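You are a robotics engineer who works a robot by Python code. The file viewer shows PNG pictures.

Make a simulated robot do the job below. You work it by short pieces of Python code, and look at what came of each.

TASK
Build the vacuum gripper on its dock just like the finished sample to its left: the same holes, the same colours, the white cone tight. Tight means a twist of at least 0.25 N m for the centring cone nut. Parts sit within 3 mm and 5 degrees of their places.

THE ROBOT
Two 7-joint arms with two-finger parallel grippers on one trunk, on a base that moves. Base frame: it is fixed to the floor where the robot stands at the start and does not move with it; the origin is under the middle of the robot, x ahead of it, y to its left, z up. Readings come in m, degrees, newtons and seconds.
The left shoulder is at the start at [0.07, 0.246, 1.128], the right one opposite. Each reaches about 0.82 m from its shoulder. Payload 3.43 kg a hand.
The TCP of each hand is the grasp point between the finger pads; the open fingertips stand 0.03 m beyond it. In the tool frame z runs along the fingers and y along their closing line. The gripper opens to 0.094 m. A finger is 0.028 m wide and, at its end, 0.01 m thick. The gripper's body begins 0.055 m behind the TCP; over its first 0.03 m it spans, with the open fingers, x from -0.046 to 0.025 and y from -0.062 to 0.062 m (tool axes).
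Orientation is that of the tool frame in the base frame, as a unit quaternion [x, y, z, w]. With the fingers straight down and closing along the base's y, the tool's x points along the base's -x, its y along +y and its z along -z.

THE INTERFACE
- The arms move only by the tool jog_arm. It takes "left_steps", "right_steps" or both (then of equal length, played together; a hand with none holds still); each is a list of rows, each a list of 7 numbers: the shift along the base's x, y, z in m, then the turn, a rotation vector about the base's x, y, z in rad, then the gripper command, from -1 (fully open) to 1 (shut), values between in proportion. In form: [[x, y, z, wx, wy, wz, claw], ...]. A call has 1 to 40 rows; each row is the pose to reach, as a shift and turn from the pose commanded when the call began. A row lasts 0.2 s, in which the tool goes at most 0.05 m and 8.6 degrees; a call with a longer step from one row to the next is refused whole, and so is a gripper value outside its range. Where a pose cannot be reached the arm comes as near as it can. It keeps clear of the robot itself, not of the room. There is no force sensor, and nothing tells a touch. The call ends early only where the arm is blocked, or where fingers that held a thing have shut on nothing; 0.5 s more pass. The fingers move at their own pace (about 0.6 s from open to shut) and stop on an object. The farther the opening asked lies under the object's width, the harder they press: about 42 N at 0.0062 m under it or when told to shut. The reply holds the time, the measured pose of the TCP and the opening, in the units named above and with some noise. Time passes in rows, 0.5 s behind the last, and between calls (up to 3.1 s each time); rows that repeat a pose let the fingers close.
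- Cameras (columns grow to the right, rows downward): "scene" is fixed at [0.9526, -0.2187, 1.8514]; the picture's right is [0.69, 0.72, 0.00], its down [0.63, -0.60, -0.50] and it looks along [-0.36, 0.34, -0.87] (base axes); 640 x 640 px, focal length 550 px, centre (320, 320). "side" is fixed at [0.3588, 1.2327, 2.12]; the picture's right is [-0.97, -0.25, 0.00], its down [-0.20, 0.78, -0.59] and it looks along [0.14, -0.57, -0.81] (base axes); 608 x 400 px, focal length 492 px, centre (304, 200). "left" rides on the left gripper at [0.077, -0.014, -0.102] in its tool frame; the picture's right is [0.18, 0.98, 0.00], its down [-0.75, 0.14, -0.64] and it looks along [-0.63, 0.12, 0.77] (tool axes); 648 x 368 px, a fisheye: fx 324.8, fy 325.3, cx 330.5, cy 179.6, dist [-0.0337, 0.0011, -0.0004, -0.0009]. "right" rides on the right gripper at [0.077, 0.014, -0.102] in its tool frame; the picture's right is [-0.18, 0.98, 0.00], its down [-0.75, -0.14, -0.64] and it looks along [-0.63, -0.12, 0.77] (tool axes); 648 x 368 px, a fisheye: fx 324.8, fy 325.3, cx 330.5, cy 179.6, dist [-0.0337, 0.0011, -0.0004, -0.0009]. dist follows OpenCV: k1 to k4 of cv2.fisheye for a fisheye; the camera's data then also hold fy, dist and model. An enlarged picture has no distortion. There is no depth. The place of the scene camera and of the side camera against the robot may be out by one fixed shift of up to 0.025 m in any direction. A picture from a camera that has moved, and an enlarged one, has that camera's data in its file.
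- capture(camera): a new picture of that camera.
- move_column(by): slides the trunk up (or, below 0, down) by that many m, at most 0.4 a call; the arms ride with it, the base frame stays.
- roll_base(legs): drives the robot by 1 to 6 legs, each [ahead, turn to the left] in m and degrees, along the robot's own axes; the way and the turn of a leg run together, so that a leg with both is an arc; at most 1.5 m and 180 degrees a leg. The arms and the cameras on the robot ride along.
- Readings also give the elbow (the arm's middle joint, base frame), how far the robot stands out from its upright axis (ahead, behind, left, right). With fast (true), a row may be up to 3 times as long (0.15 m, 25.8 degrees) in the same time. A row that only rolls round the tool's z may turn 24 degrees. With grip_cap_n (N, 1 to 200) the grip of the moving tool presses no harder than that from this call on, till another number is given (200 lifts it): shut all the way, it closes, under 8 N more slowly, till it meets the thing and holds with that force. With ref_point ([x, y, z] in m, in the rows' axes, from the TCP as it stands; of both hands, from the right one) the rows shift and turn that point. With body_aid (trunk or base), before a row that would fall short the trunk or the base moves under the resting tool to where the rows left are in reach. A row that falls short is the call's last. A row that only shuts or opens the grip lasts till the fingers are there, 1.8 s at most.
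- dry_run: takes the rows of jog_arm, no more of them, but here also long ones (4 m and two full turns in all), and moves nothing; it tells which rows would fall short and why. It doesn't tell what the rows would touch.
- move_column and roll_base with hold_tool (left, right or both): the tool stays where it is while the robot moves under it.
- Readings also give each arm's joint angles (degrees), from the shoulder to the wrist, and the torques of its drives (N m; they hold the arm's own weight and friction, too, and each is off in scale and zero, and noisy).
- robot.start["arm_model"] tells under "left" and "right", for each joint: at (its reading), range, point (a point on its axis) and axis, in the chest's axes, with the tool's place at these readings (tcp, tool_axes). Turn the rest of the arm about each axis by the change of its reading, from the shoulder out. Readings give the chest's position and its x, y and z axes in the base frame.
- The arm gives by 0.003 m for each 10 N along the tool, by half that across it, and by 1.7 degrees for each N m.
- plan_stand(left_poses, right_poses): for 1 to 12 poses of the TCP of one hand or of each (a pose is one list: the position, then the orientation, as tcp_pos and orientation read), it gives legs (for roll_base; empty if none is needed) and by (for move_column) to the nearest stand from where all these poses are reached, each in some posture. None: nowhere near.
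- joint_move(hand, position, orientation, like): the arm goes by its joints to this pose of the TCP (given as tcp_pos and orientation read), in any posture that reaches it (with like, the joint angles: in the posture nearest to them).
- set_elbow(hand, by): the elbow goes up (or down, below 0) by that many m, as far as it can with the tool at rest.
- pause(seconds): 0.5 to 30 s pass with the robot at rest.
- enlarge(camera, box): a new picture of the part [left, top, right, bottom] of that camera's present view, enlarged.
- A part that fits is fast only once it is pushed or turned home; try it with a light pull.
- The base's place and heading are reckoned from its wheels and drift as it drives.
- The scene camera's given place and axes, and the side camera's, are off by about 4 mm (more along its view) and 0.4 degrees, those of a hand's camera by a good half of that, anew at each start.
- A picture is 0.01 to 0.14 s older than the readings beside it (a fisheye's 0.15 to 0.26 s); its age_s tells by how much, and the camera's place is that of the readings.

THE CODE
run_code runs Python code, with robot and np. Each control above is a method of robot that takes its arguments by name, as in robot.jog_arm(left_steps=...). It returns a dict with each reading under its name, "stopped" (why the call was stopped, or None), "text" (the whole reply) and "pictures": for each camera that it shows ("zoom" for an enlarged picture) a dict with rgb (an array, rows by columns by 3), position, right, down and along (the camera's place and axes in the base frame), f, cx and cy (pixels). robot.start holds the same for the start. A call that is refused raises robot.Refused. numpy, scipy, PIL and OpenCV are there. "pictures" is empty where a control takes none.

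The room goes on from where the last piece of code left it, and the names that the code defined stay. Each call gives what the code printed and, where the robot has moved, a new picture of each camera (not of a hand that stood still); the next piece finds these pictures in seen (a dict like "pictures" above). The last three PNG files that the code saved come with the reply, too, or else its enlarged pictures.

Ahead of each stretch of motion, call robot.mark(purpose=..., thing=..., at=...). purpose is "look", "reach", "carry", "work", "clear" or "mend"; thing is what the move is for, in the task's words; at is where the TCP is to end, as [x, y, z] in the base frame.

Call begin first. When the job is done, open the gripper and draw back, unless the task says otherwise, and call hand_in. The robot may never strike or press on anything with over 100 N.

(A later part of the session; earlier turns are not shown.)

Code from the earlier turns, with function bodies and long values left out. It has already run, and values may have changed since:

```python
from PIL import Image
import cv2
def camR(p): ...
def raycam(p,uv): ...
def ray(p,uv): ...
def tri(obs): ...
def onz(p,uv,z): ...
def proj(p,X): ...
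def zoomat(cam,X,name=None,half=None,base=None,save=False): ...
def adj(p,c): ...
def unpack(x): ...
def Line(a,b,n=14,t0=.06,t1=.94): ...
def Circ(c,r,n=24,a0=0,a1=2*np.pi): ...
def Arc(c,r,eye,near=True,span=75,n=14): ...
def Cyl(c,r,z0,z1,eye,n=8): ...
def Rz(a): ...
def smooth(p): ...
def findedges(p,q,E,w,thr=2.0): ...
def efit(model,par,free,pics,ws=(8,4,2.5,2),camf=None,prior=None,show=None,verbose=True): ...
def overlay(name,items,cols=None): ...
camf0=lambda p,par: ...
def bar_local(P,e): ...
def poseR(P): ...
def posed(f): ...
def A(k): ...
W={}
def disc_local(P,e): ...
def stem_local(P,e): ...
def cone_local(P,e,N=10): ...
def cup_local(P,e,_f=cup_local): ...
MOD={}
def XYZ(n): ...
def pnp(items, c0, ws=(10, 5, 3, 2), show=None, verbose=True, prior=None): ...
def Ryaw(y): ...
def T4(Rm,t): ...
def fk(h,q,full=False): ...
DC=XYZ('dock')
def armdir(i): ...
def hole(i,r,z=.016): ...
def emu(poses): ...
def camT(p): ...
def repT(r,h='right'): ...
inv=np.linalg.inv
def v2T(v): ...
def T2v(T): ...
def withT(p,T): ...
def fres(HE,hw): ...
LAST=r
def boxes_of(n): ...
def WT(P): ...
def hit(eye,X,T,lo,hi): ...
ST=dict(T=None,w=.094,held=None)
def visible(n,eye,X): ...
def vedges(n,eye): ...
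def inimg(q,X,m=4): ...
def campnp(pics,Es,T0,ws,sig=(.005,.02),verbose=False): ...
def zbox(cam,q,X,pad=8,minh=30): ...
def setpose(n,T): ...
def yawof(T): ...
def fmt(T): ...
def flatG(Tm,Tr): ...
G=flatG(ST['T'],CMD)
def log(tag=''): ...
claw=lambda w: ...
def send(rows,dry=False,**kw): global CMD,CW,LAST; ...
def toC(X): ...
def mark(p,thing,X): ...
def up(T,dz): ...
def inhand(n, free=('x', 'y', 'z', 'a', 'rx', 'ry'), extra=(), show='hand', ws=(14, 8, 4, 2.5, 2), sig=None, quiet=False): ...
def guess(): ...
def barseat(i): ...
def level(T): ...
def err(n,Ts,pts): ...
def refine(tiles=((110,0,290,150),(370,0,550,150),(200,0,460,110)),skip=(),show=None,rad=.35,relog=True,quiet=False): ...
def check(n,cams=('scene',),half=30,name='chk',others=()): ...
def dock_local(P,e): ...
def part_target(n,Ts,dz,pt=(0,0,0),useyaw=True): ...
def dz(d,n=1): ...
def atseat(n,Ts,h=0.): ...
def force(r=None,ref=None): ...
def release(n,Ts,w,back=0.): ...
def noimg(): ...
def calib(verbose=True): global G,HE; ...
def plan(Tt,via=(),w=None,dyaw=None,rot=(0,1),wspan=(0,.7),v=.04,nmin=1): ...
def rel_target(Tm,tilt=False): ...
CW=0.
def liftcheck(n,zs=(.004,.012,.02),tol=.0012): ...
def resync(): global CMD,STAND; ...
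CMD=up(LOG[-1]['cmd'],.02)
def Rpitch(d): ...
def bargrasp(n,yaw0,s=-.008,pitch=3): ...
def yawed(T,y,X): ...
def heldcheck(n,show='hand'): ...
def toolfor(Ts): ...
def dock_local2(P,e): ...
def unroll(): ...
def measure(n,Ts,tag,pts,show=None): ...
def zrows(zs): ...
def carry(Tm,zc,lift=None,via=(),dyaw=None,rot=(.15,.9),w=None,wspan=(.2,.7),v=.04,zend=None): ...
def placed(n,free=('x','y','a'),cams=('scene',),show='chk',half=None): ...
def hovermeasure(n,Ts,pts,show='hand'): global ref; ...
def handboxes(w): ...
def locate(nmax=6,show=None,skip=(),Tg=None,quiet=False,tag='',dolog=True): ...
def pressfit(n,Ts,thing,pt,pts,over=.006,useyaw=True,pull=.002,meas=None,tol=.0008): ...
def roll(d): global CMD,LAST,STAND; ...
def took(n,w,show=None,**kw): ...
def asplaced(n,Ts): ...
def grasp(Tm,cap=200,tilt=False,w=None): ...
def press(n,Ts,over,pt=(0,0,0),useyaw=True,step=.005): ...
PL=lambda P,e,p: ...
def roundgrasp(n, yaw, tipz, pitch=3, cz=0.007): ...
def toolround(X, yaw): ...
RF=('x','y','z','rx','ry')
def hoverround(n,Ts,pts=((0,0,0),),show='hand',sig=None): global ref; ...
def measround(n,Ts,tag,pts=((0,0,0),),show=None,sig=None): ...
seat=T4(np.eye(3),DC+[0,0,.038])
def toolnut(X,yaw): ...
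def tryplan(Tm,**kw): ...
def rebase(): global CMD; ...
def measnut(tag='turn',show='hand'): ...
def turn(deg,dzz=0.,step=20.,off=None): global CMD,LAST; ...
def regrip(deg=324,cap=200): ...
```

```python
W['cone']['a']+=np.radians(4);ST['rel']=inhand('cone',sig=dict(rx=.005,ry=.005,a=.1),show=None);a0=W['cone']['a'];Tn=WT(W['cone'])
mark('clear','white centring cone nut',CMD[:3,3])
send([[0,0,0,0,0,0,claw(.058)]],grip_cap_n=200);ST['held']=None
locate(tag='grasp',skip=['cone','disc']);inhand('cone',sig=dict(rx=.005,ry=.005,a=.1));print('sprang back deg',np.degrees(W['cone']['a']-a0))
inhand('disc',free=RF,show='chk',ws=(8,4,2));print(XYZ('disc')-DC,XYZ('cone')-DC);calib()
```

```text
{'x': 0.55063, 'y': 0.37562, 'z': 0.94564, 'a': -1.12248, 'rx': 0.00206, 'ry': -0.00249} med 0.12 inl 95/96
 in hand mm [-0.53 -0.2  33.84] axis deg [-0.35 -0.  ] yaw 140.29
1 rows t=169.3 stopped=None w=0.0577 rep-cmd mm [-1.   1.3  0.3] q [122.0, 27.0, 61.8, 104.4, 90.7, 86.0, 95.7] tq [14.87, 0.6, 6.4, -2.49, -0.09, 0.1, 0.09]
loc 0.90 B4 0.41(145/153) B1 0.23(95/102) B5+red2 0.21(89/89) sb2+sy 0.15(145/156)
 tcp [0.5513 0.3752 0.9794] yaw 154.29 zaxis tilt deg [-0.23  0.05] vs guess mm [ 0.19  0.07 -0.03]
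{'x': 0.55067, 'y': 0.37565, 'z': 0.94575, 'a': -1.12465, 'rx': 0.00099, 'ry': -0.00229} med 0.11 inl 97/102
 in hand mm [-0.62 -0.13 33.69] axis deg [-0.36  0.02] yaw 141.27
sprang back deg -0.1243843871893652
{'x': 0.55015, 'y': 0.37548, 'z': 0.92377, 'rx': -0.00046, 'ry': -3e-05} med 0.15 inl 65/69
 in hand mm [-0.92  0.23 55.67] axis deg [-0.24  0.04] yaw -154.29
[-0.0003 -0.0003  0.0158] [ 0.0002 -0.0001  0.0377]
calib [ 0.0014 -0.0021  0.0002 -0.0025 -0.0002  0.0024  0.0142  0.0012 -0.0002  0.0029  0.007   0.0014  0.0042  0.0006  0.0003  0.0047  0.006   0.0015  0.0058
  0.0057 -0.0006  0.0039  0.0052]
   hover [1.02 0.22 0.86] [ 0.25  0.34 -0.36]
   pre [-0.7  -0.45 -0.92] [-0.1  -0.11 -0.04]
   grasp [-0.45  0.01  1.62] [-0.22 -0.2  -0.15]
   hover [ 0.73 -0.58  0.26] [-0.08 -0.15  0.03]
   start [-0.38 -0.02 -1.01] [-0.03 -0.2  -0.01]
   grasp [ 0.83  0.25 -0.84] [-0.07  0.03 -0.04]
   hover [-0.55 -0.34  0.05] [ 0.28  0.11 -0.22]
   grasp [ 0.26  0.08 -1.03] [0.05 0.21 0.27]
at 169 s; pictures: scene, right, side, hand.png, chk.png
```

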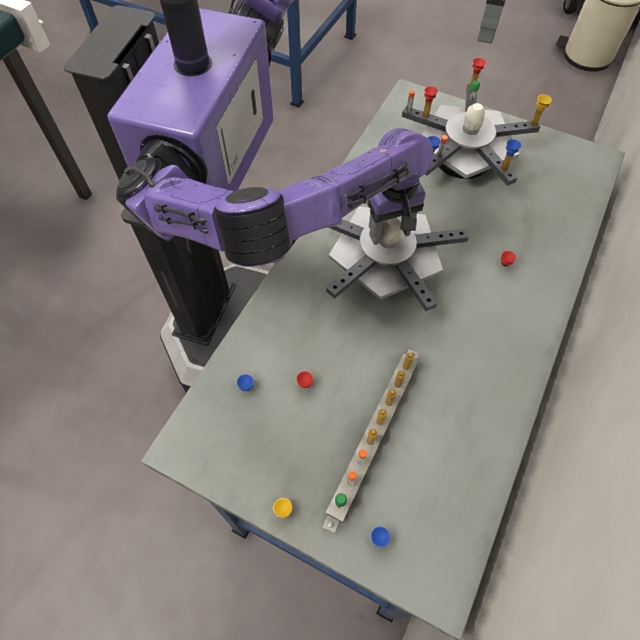

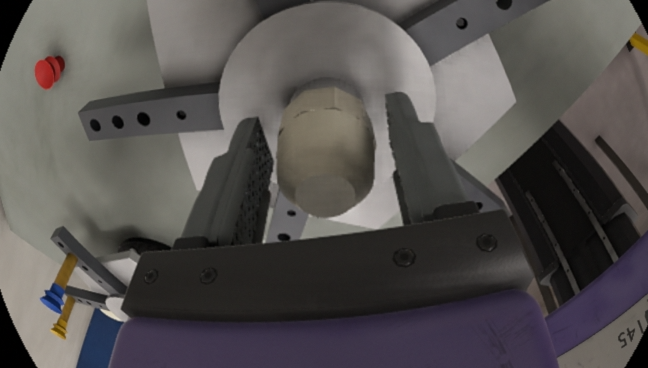

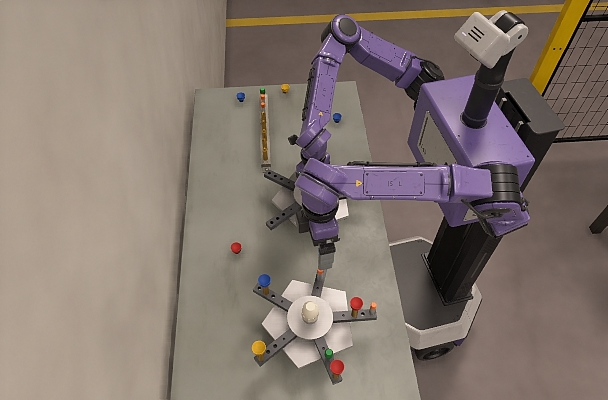

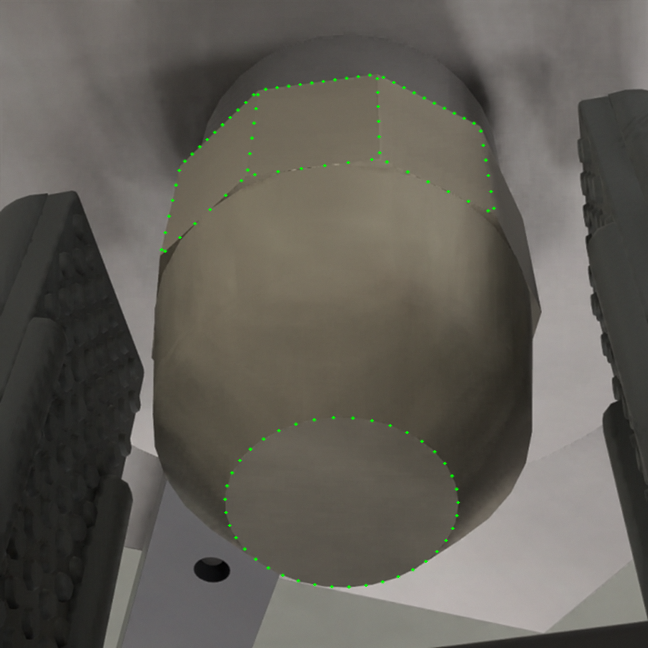

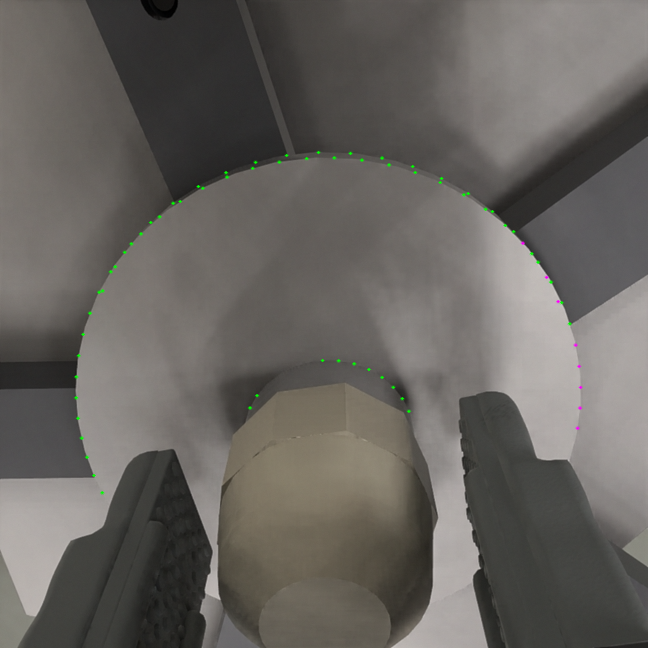

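```python
W['cone'].update(rx=0.,ry=0.);G[2,3]=.0005
_calib=calib
def calib(verbose=False):
    _calib(verbose);G[2,3]=.0005
YR=-71.55
Tg=roundgrasp('st5',YR,.014,pitch=0)
mark('reach','first brass stem',toC(Tg[:3,3]))
carry(up(Tg,.048),1.0,lift=1.075,via=[(.64,.305,1.06)],w=.034,wspan=(.35,.75),rot=(.12,.85),dyaw=135)
locate(tag='pre');print(fmt(up(Tg,.048)))
for n in('B1','B2','B3','B4','B5'):
    W[n].update(z=.9238,ry=.002);r=placed(n,free=('x','y','a','ry'),show=None);W[n].update({k:r[k] for k in('x','y','a','ry')})
grasp(Tg);took('st5',.0155,show='hand',sig=dict(rx=.01,ry=.01),free=RF)
```

```text
22 rows t=174.2 stopped=None w=0.0353 rep-cmd mm [-0.1 -2.3  0.2] q [120.0, 46.1, 49.2, 86.8, 86.1, 88.7, -76.0] tq [15.99, -2.98, 6.75, -1.8, -0.13, 0.02, 0.11]
loc 0.84 st4+st5 0.36(96/111) st3+st4 0.16(85/88) st3 0.34(50/56) red1 0.12(75/75)
 tcp [0.7503 0.2201 0.9496] yaw -71.50 zaxis tilt deg [-0.29 -0.29] vs guess mm [ 0.27 -0.77  1.9 ]
[0.7498 0.2208 0.948 ] yaw -71.55 zaxis tilt deg [0. 0.]
{'x': 0.5511, 'y': 0.29074, 'a': -1.55651, 'ry': -0.01325} med 0.19 inl 53/63
 off seat mm [np.float64(-0.07), np.float64(-0.07), np.float64(9.18), np.float64(-15.25)]
{'x': 0.46985, 'y': 0.34921, 'a': -2.82127, 'ry': 0.00028} med 0.23 inl 157/157
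 off seat mm [np.float64(-0.15), np.float64(0.15), np.float64(-3.76), np.float64(-1.72)]
{'x': 0.49958, 'y': 0.44417, 'a': 2.21204, 'ry': 0.00487} med 0.35 inl 143/143
 off seat mm [np.float64(-0.01), np.float64(0.0), np.float64(0.47), np.float64(2.87)]
{'x': 0.5997, 'y': 0.44495, 'a': 0.95051, 'ry': 0.00439} med 0.27 inl 151/151
 off seat mm [np.float64(0.1), np.float64(0.06), np.float64(5.07), np.float64(2.39)]
numpy/_core/fromnumeric.py:3860: RuntimeWarning: Mean of empty slice.
  return _methods._mean(a, axis=axis, dtype=dtype,
numpy/_core/_methods.py:144: RuntimeWarning: invalid value encountered in scalar divide
  ret = ret.dtype.type(ret / rcount)
{'x': 0.63168, 'y': 0.35034, 'a': -0.30794, 'ry': 0.002} med nan inl 0/0
 off seat mm [np.float64(0.0), np.float64(0.0), np.float64(0.0), np.float64(0.0)]
5 rows t=175.8 stopped=None w=0.0152 rep-cmd mm [-0.8  0.1  0.5] q [114.3, 46.1, 49.3, 86.8, 85.5, 82.0, -72.3] tq [17.37, -1.81, 6.91, -1.73, -0.15, -0.06, 0.11]
{'x': 0.74954, 'y': 0.21985, 'z': 0.85714, 'rx': -0.00348, 'ry': 0.0101} med 0.21 inl 31/34
 in hand mm [-0.66 -0.27 43.57] axis deg [-0.17  0.24] yaw 71.49
at 176 s; pictures: scene, right, side, hand.png
```

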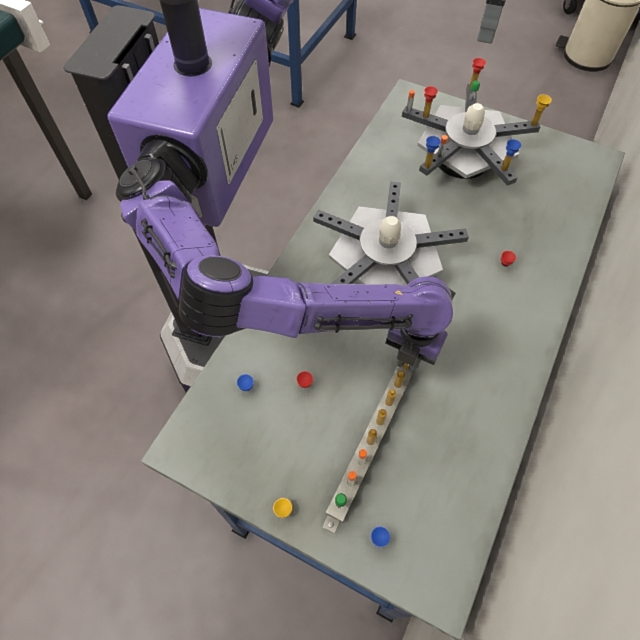

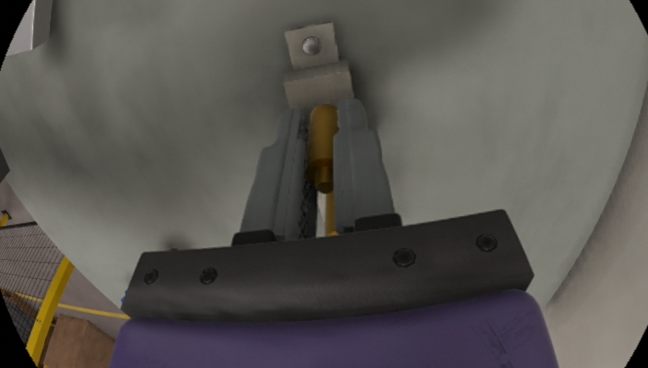

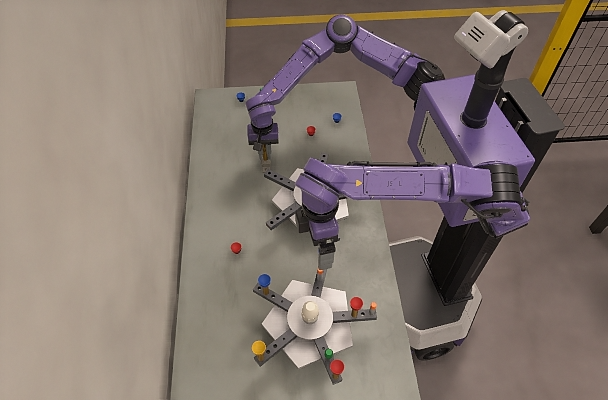

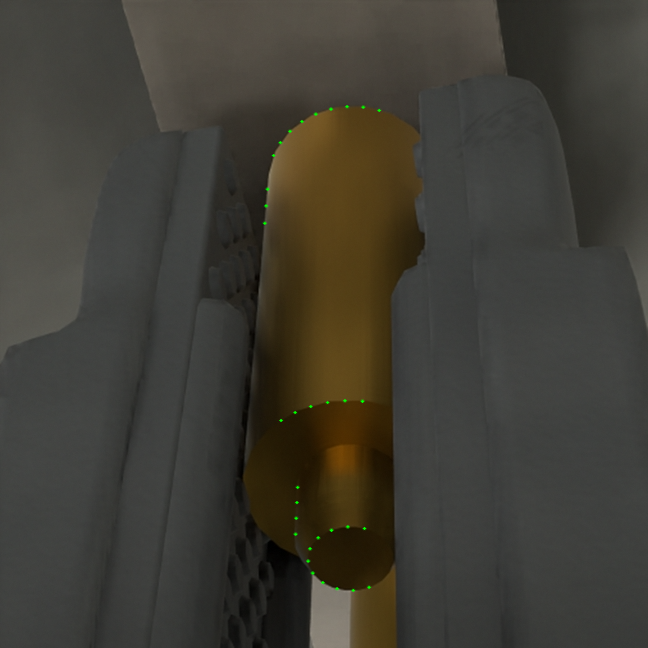

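```python
W['B1'].update(x=.55117,y=.29081,a=-1.5657,ry=.003)
def handboxes(w):
    B=[((-.047,-.058,-.25),(.0255,.058,-.054))]
    for lo,hi in[((-.0148,w/2+.0002,0),(.0148,w/2+.0105,.031)),((-.0155,w/2+.0002,-.07),(.0155,w/2+.017,.008)),((.009,w/2-.0008,0),(.0148,w/2+.001,.031)),((.0095,w/2-.0028,-.07),(.0155,w/2+.001,.011))]:
        B+=[(lo,hi),((lo[0],-hi[1],lo[2]),(hi[0],-lo[1],hi[2]))]
    return B
def holeseat(i,k):
    n={0:'B4',1:'B3',2:'B2',3:'B1',4:'B5'}[i];return T4(np.eye(3),(WT(W[n])@[[.028,.05,.072][k],0,0,1])[:3])
def tooldown(X,yaw):
    Rm=Ryaw(yaw);return T4(Rm,X-Rm@ST['rel'][:3,3])
def haul(Tm,zc,via=(),lift=None,zend=None,v=.026,rot=(.2,.85),straight=.03):
    T=inv(G)@Tm;a=CMD[:3,3].copy();b=T[:3,3].copy();a[2]=lift or zc;b[2]=zend or zc
    rows=plan(T,via=[CMD[:3,3]+[0,0,straight],a,*[toC(x) for x in via],b],rot=rot,v=v)
    return send([[0,0,.004,0,0,0,claw(CW)]]+rows,dry=True)
SG=dict(z=.0003,rx=.005,ry=.005)
W['st5'].update(z=.8565);ST['rel']=inhand('st5',free=RF,sig=SG,show=None);calib()
seat=holeseat(0,2);print(seat[:3,3],hole(0,.157))
mark('carry','first brass stem',toC(tooldown(seat[:3,3],YR)[:3,3]))
haul(tooldown(seat[:3,3]+[0,0,.02],YR),1.015,lift=.99,via=[(.72,.35,1.015)])
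hoverround('st5',seat,pts=[(0,0,0),(0,0,-.014)],sig=SG)
overlay('m1',[(p,proj(camf0(p,0),MOD['st5'](W['st5'],camf0(p,0)['position'])[:,0])) for p in(zoomat('scene',XYZ('st5'),half=20),zoomat('side',XYZ('st5'),half=20))])
```

```text
{'x': 0.74951, 'y': 0.21985, 'z': 0.85711, 'rx': -0.00391, 'ry': 0.0103} med 0.17 inl 37/41
 in hand mm [-0.65 -0.31 43.59] axis deg [-0.15  0.26] yaw 71.49
[0.6415 0.5035 0.9235] [0.6418 0.5035 0.924 ]
20 rows t=180.2 stopped=None w=0.0152 rep-cmd mm [-2.   0.4  1. ] q [109.4, -0.8, 62.0, 51.7, 92.8, 98.2, -64.9] tq [19.34, 2.16, 4.62, -3.25, -0.14, 0.0, 0.11]
loc 0.88 B2+B3+disc 0.28(179/179) B4+disc 0.84(25/53) B2+cone+disc 0.35(79/98) B2 0.23(116/117) red2 0.36(66/68)
 tcp [0.6408 0.5049 0.9886] yaw -71.59 zaxis tilt deg [-0.03  0.05] vs guess mm [-1.19  1.1  -0.1 ]
 in hand mm [-0.73 -0.29 43.65] axis deg [-0.14  0.19] yaw 71.5
 part minus seat mm [[-0.86, 0.59, 21.5], [-0.92, 0.62, 21.5]] tilt deg [ 0.25 -0.12]
at 180 s; pictures: scene, right, side, hand.png, m1.png
```

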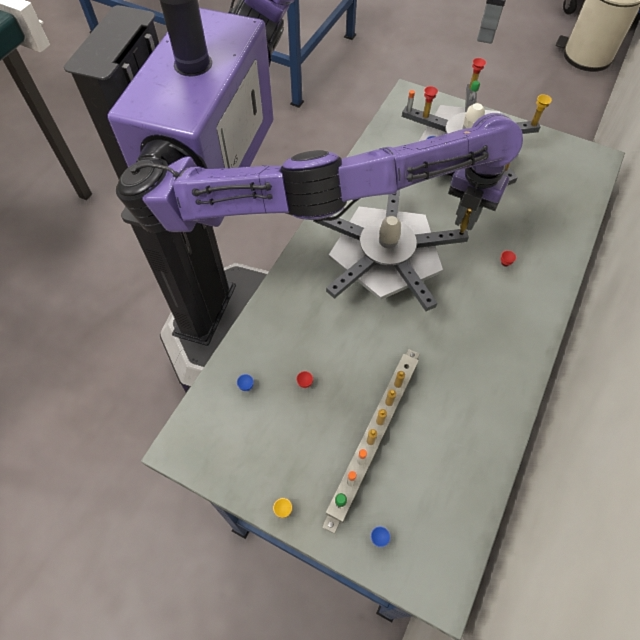

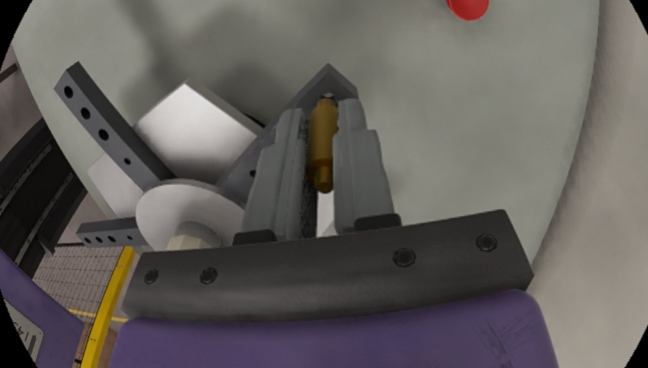

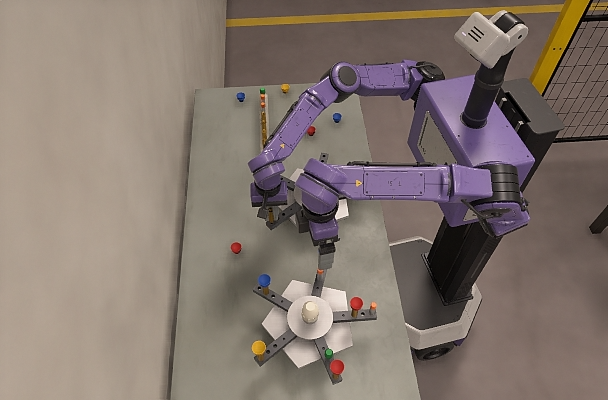

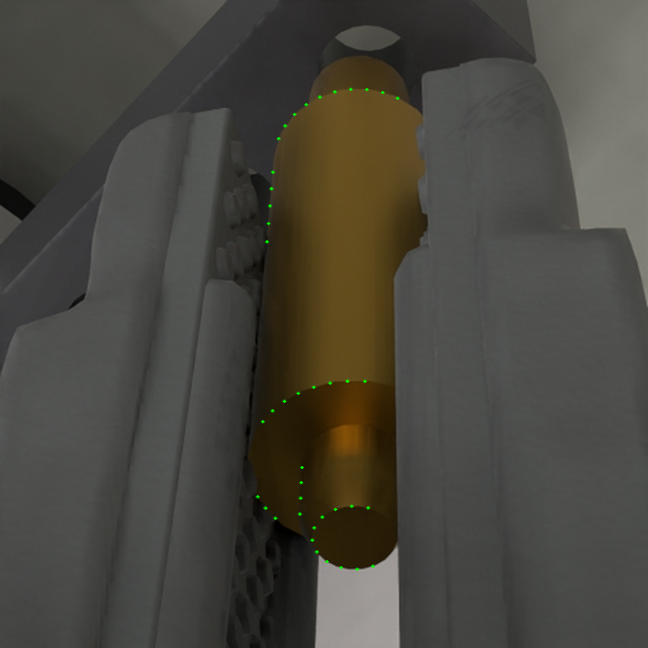

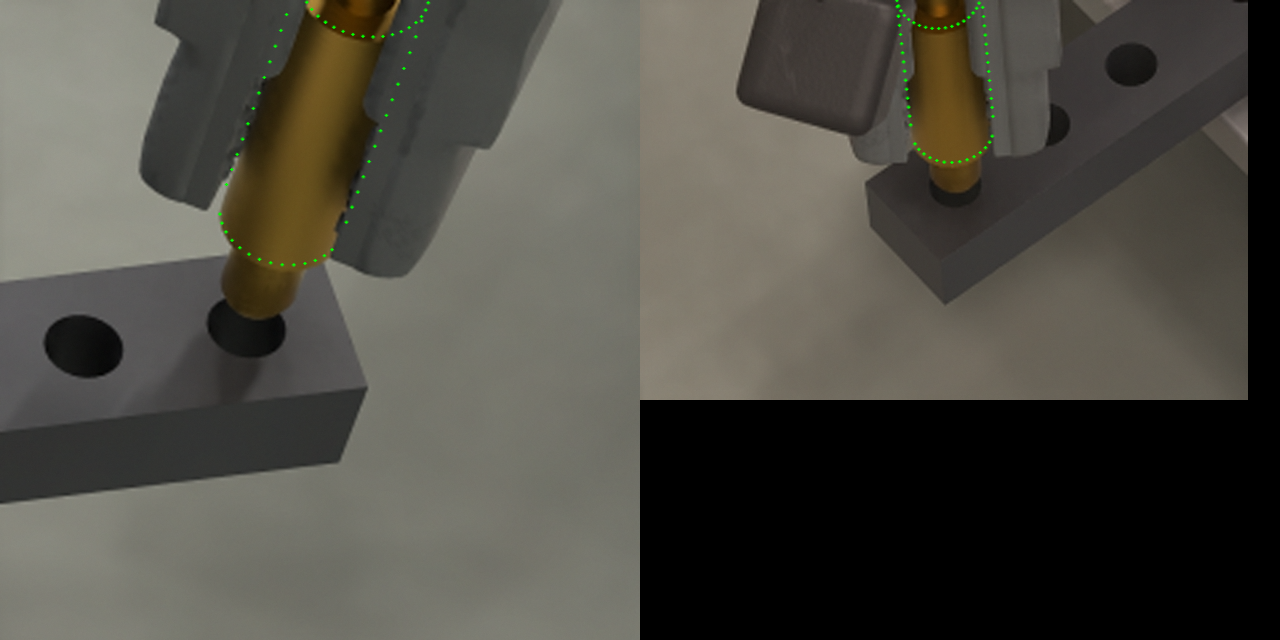

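```python
measstem=lambda n,Ts,tag,pts,show=None:measround(n,Ts,tag,pts,show,sig=dict(z=.001,rx=.005,ry=.005))
SP=(0,0,-.008)
pressfit('st5',seat,'first brass stem',SP,[(0,0,0)],useyaw=False,meas=measstem,pull=.0022)
```

```text
7 rows t=182.0 stopped=None w=0.0152 rep-cmd mm [-0.9  0.7  7. ] q [107.2, -0.7, 61.8, 51.8, 92.2, 95.9, -63.6] tq [13.93, 0.56, 2.76, -1.77, -0.01, -0.06, 0.04]
loc 0.86 B2+B3+disc 0.28(186/186) B4+disc 0.29(19/27) B2+disc 0.35(16/21) B2 0.20(103/109) red2 0.36(67/68)
 tcp [0.6415 0.5044 0.9669] yaw -71.64 zaxis tilt deg [0.03 0.1 ] vs guess mm [-0.1   0.11 -0.97]
 in hand mm [-0.78 -0.3  43.71] axis deg [-0.14  0.16] yaw 71.5
 part minus seat mm [[-0.05, 0.1, -0.26]] tilt deg [ 0.17 -0.18]
 force [  0.1   2.4 -10.5]
3 rows t=182.9 stopped=None w=0.0152 rep-cmd mm [-1.7  0.1  0.2] q [107.4, -0.6, 61.8, 51.8, 92.4, 96.4, -64.0] tq [21.18, 1.98, 5.11, -4.4, -0.4, -0.42, 0.02]
loc 0.87 B2+B3+disc 0.29(185/185) B2+B4+disc 0.38(25/33) B4 0.72(10/17) B2 0.21(103/109) red2 0.36(66/68)
 tcp [0.642  0.5044 0.9674] yaw -71.59 zaxis tilt deg [-0.2  -0.07] vs guess mm [ 0.44  0.08 -1.71]
 in hand mm [-0.76 -0.3  43.69] axis deg [-0.15  0.17] yaw 71.5
 part minus seat mm [[0.26, -0.03, 0.23]] tilt deg [ 0.41 -0.01]
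 force [1.7 2.5 2.3]
 rose mm 0.47
at 183 s; pictures: scene, right, side, hand.png
```

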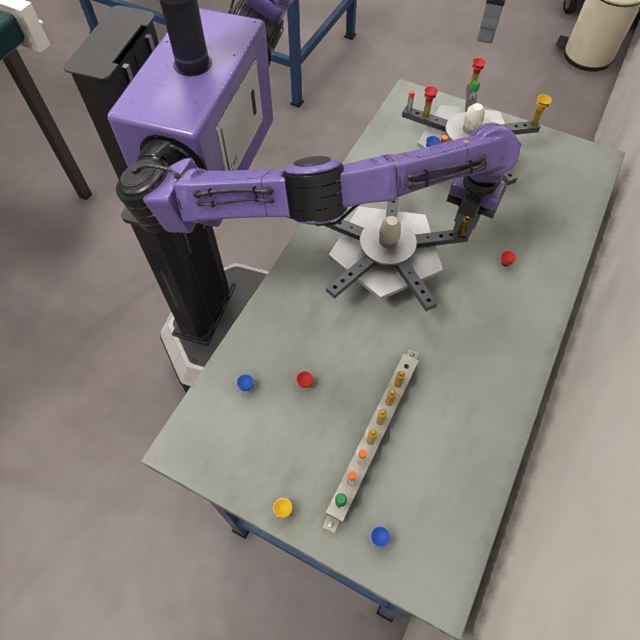

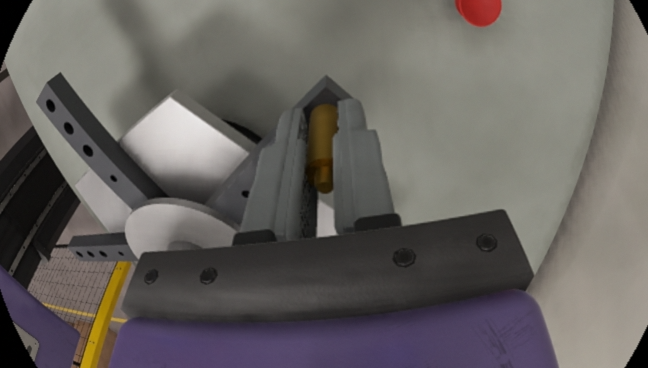

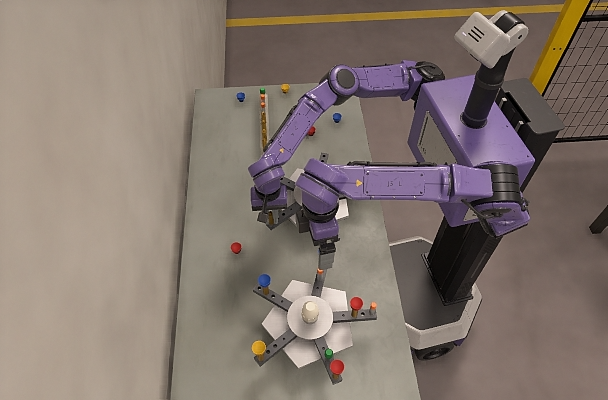

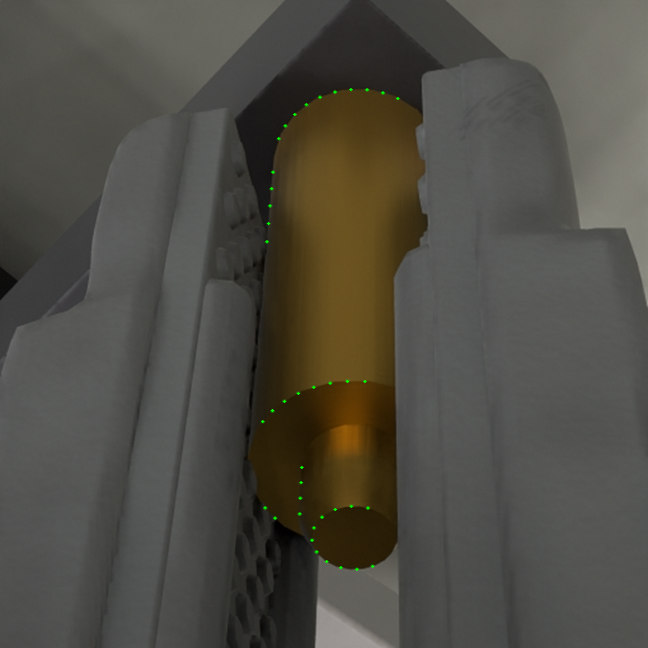

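```python
old=np.array(Image.open('hand.png'))
ST['rel']=inhand('st5',free=RF,sig=SG,show='hand2');new=np.array(Image.open('hand2.png'))
g=lambda a:(255*(a/255.)**.55).astype(np.uint8)
p=zoomat('scene',XYZ('st5'),half=14)
overlay('m1',[(dict(rgb=g(cv2.resize(a[:200,200:520],None,fx=2,fy=2))),None) for a in(old,new)]+[(dict(rgb=g(p['rgb'])),None)])
```

```text
{'x': 0.64181, 'y': 0.50351, 'z': 0.92371, 'rx': 0.00021, 'ry': 0.00703} med 0.18 inl 41/41
 in hand mm [-0.76 -0.29 43.69] axis deg [-0.15  0.16] yaw 71.5
at 183 s; pictures: hand2.png, m1.png
```

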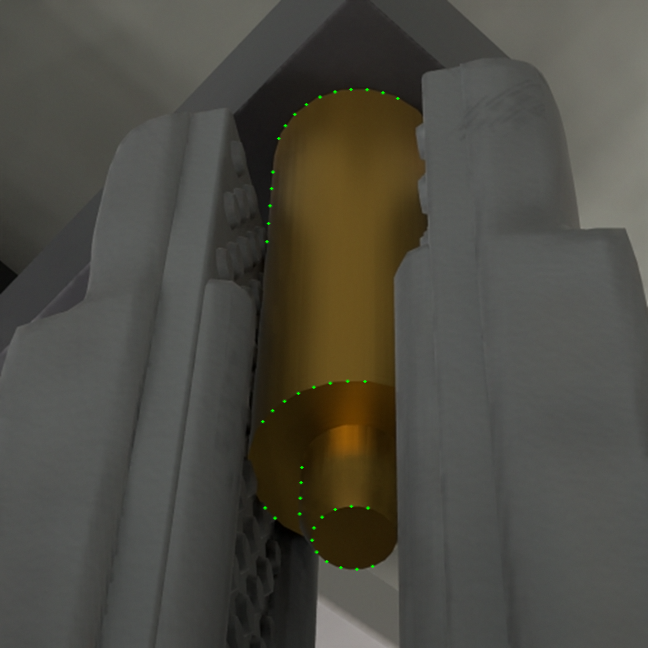

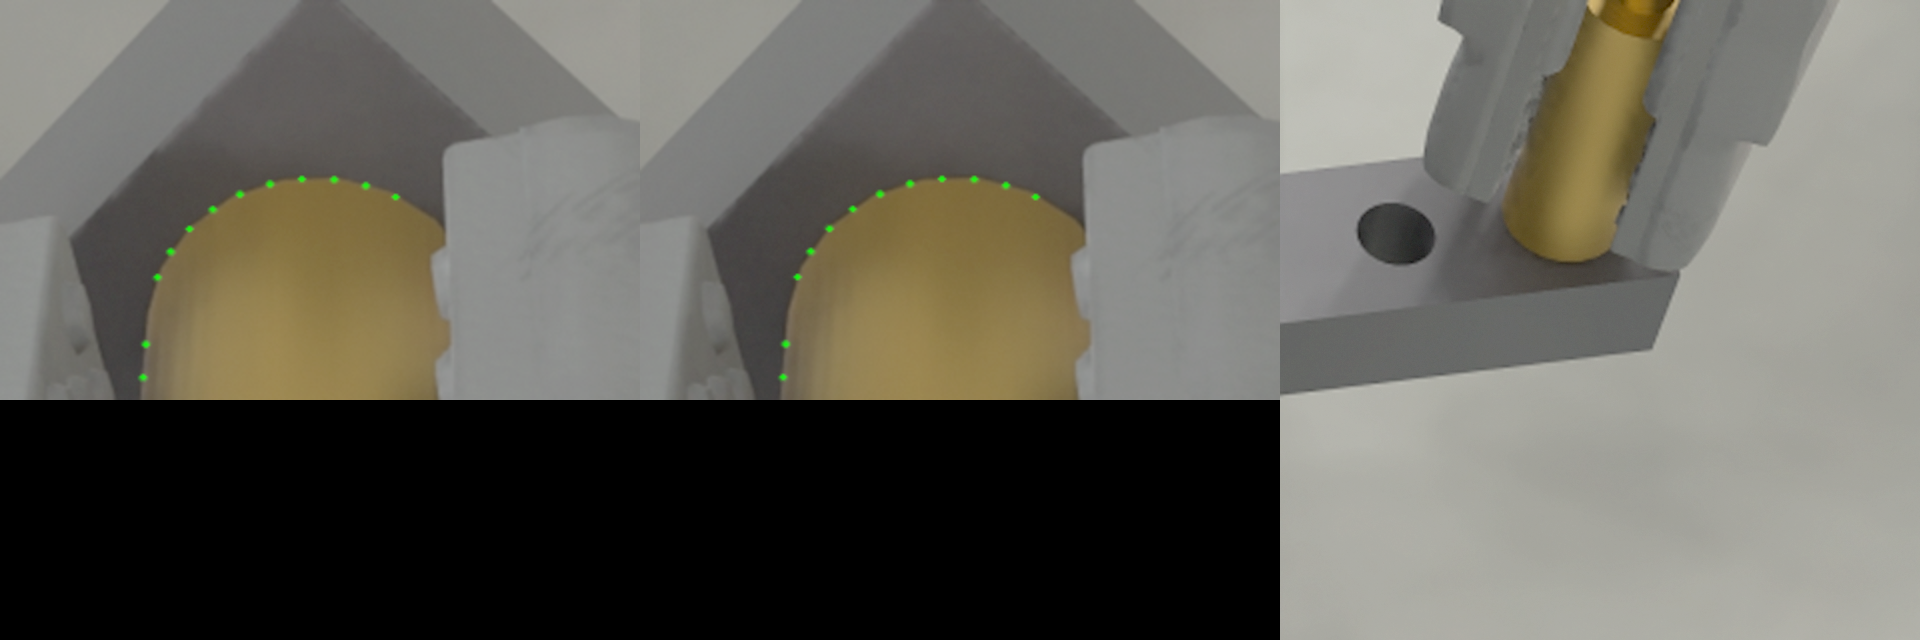

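```python
zrows([.0008]);measstem('st5',seat,'pull',[(0,0,0)],'hand');print('cmd-meas',(CMD[2,3]+G[2,3]-ST['T'][2,3])*1000)
```

```text
1 rows t=183.2 stopped=None w=0.0152 rep-cmd mm [-1.7  0.2 -0.3] q [107.4, -0.7, 61.8, 51.7, 92.3, 96.5, -64.0] tq [21.13, 1.66, 5.01, -4.16, -0.28, -0.52, 0.05]
loc 0.89 B2+B3+disc 0.30(183/183) B4+disc 1.17(9/28) B2+disc 0.33(20/26) B2 0.22(106/109) red2 0.37(66/68)
 tcp [0.6422 0.5043 0.9684] yaw -71.62 zaxis tilt deg [-0.15 -0.08] vs guess mm [ 0.42 -0.15 -1.05]
 in hand mm [-0.76 -0.29 43.69] axis deg [-0.15  0.17] yaw 71.5
 part minus seat mm [[0.46, -0.16, 1.18]] tilt deg [ 0.36 -0.01]
 force [1.4 2.9 2. ]
cmd-meas 1.575828739589391
at 183 s; pictures: scene, side, hand.png
```

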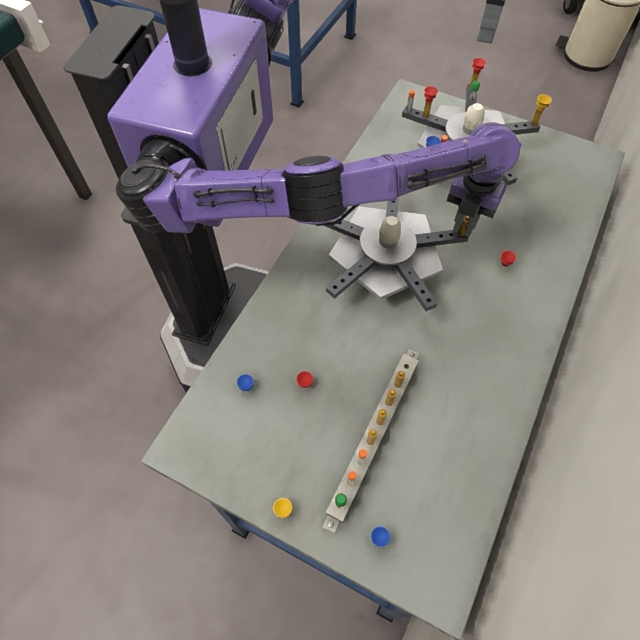

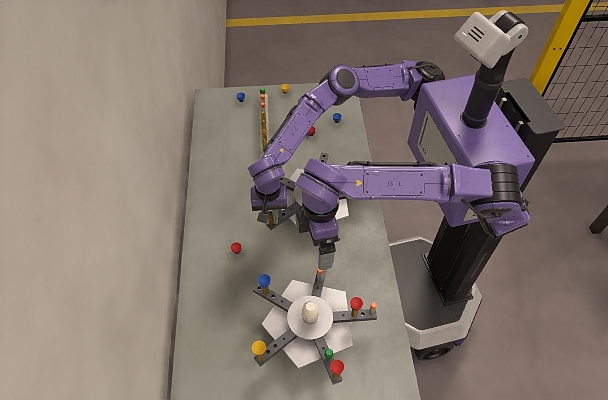

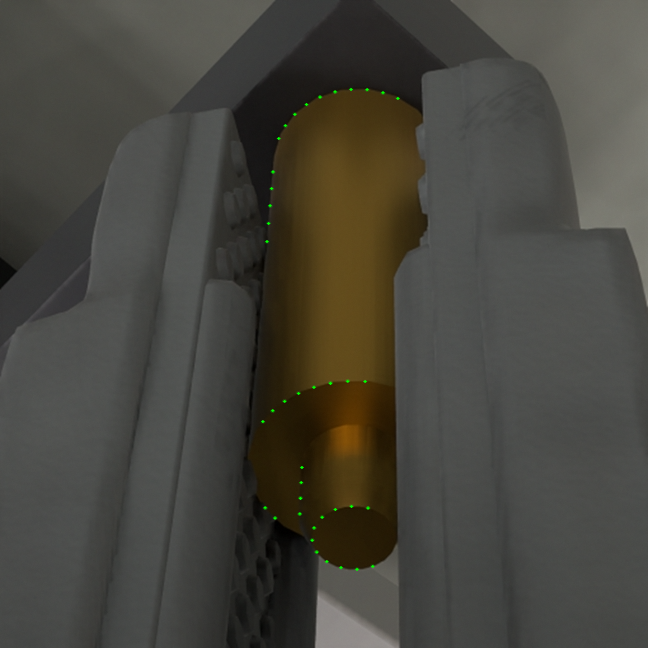

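```python
mark('mend','first brass stem',toC(tooldown(seat[:3,3],YR)[:3,3]))
zrows([.005,.011,.014])
hoverround('st5',seat,pts=[(0,0,0)],sig=SG,show=None)
press('st5',seat,.012,SP,False);measstem('st5',seat,'pressed',[(0,0,0)],'hand');print('cmd-meas',(CMD[2,3]+G[2,3]-ST['T'][2,3])*1000)
```

```text
3 rows t=184.3 stopped=None w=0.0152 rep-cmd mm [-1.4 -0.3  1. ] q [109.1, -0.3, 62.2, 52.3, 92.5, 97.8, -64.5] tq [20.24, 1.99, 4.79, -3.31, -0.05, 0.15, 0.04]
loc 0.88 B2+B3+disc 0.26(180/180) B4+disc 1.04(18/51) B2+cone+disc 0.45(56/81) B2 0.24(108/111) red2 0.33(66/68)
 tcp [0.6418 0.5038 0.9833] yaw -71.65 zaxis tilt deg [0.07 0.1 ] vs guess mm [-0.31 -0.5   0.93]
 in hand mm [-0.77 -0.25 43.71] axis deg [-0.15  0.11] yaw 71.5
 part minus seat mm [[0.35, -0.51, 16.09]] tilt deg [ 0.09 -0.21]
7 rows t=186.0 stopped=None w=0.0152 rep-cmd mm [-2.3  0.9 13. ] q [106.9, -0.9, 62.0, 51.5, 91.9, 95.9, -63.7] tq [7.81, 0.05, 0.9, 0.36, 0.25, -0.01, 0.05]
loc 0.86 B2+B3+disc 0.26(186/186) B4+disc 0.27(20/27) disc 0.49(15/20) B2 0.21(106/109) red2 0.37(67/68)
 tcp [0.6412 0.5045 0.9669] yaw -71.64 zaxis tilt deg [0.28 0.06] vs guess mm [-0.25  0.27 -1.09]
 in hand mm [-0.82 -0.26 43.75] axis deg [-0.15  0.11] yaw 71.5
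 part minus seat mm [[-0.08, 0.19, -0.33]] tilt deg [-0.13 -0.16]
 force [  0.1   2.7 -23. ]
cmd-meas -11.714144640386781
at 186 s; pictures: scene, side, hand.png
```

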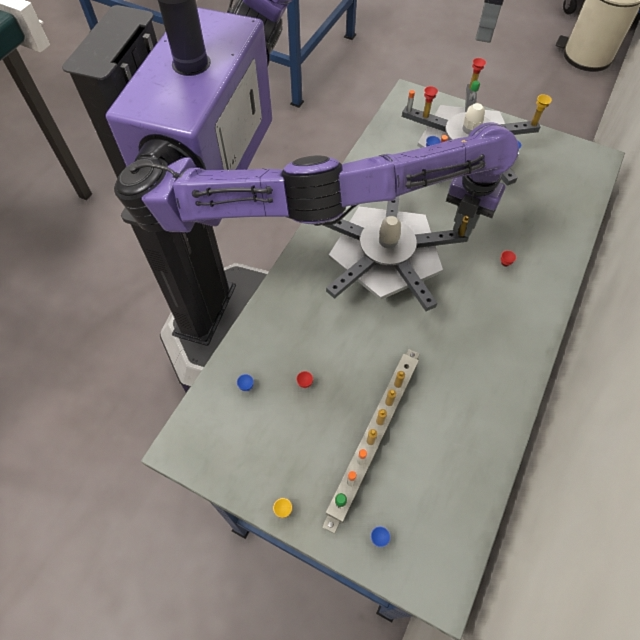

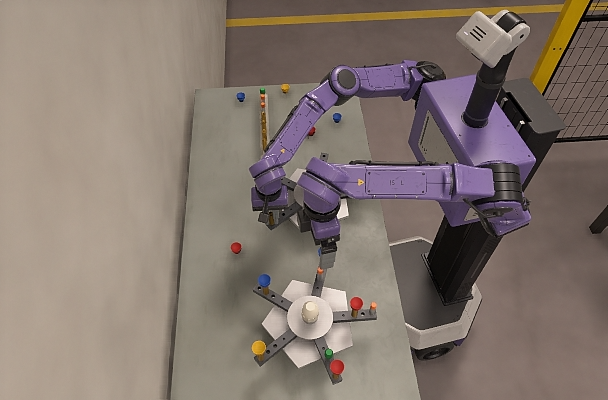

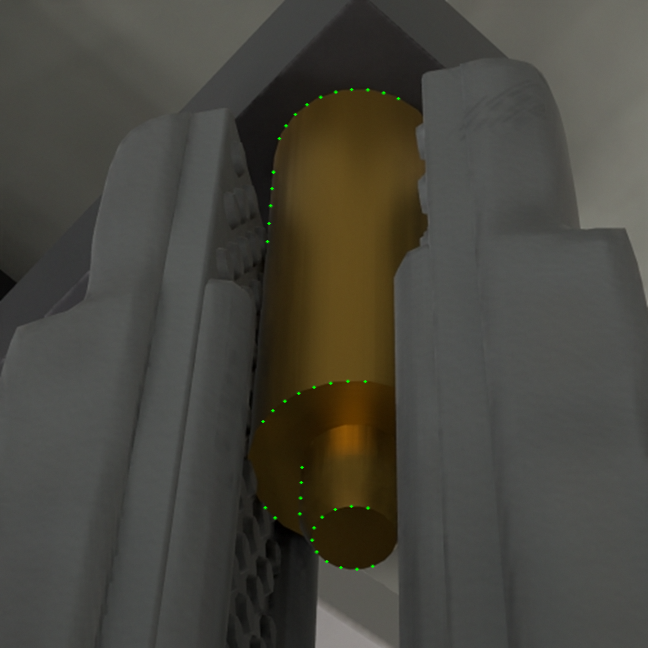

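```python
def pulltest(n,Ts,meas,pull=.003):
    z0=ST['T'][2,3];d=(z0-G[2,3])-CMD[2,3]+pull;zrows([d*.6,d,d]);meas(n,Ts,'pull',[(0,0,0)]);rose=ST['T'][2,3]-z0;print(' rose mm',round(rose*1000,2));return rose
pulltest('st5',seat,measstem);noimg()
```

```text
3 rows t=187.1 stopped=None w=0.0152 rep-cmd mm [-0.   0.9  0.3] q [107.4, -0.8, 62.0, 51.7, 92.1, 96.7, -64.0] tq [21.27, 2.36, 5.41, -4.06, -0.2, -0.38, 0.04]
loc 0.89 B2+B3+disc 0.29(186/186) B2+B4+disc 0.30(25/32) B4 0.47(13/17) B2 0.19(106/109) red2 0.38(66/68)
 tcp [0.6416 0.5048 0.9682] yaw -71.58 zaxis tilt deg [-0.13 -0.14] vs guess mm [ 0.3   0.42 -1.82]
 in hand mm [-0.8  -0.29 43.75] axis deg [-0.17  0.14] yaw 71.5
 part minus seat mm [[-0.06, 0.28, 0.95]] tilt deg [0.32 0.03]
 force [1.6 1.9 1.3]
 rose mm 1.27
at 187 s; pictures: scene, side, none.png
```

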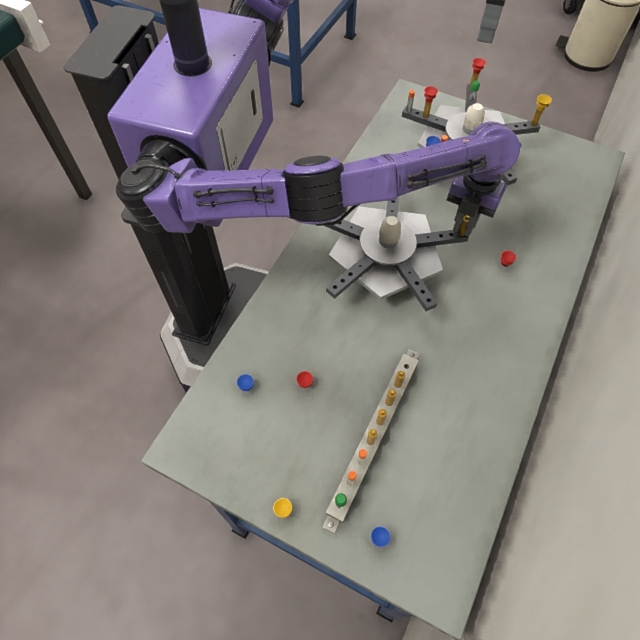

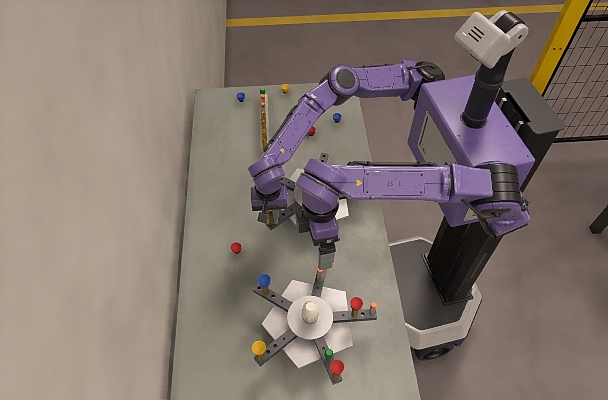

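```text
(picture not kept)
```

```python
def cm(): return round((CMD[2,3]+G[2,3]-ST['T'][2,3])*1000,2)
print(cm());LAST=robot.pause(seconds=1.0);print(LAST['right_joint torques']);measstem('st5',seat,'pull',[(0,0,0)],'hand');print('cmd-meas',cm())
overlay('m1',[(dict(rgb=g(zoomat(c,XYZ('st5'),half=14)['rgb'])),None) for c in('scene','side')])
```

```text
1.73
[20.76, 2.04, 5.16, -3.77, -0.3, -0.51, 0.07]
loc 0.88 B2+B3+disc 0.28(183/183) B4+disc 0.36(21/29) B2+disc 0.23(21/25) B2 0.24(105/109) red2 0.34(66/68)
 tcp [0.6416 0.5048 0.9692] yaw -71.60 zaxis tilt deg [-0.14 -0.09] vs guess mm [-0.09  0.31 -0.96]
 in hand mm [-0.79 -0.3  43.74] axis deg [-0.16  0.15] yaw 71.5
 part minus seat mm [[-0.1, 0.35, 2.01]] tilt deg [ 0.33 -0.02]
 force [1.6 2.5 0. ]
cmd-meas 0.67
at 188 s; pictures: scene, side, hand.png, m1.png
```

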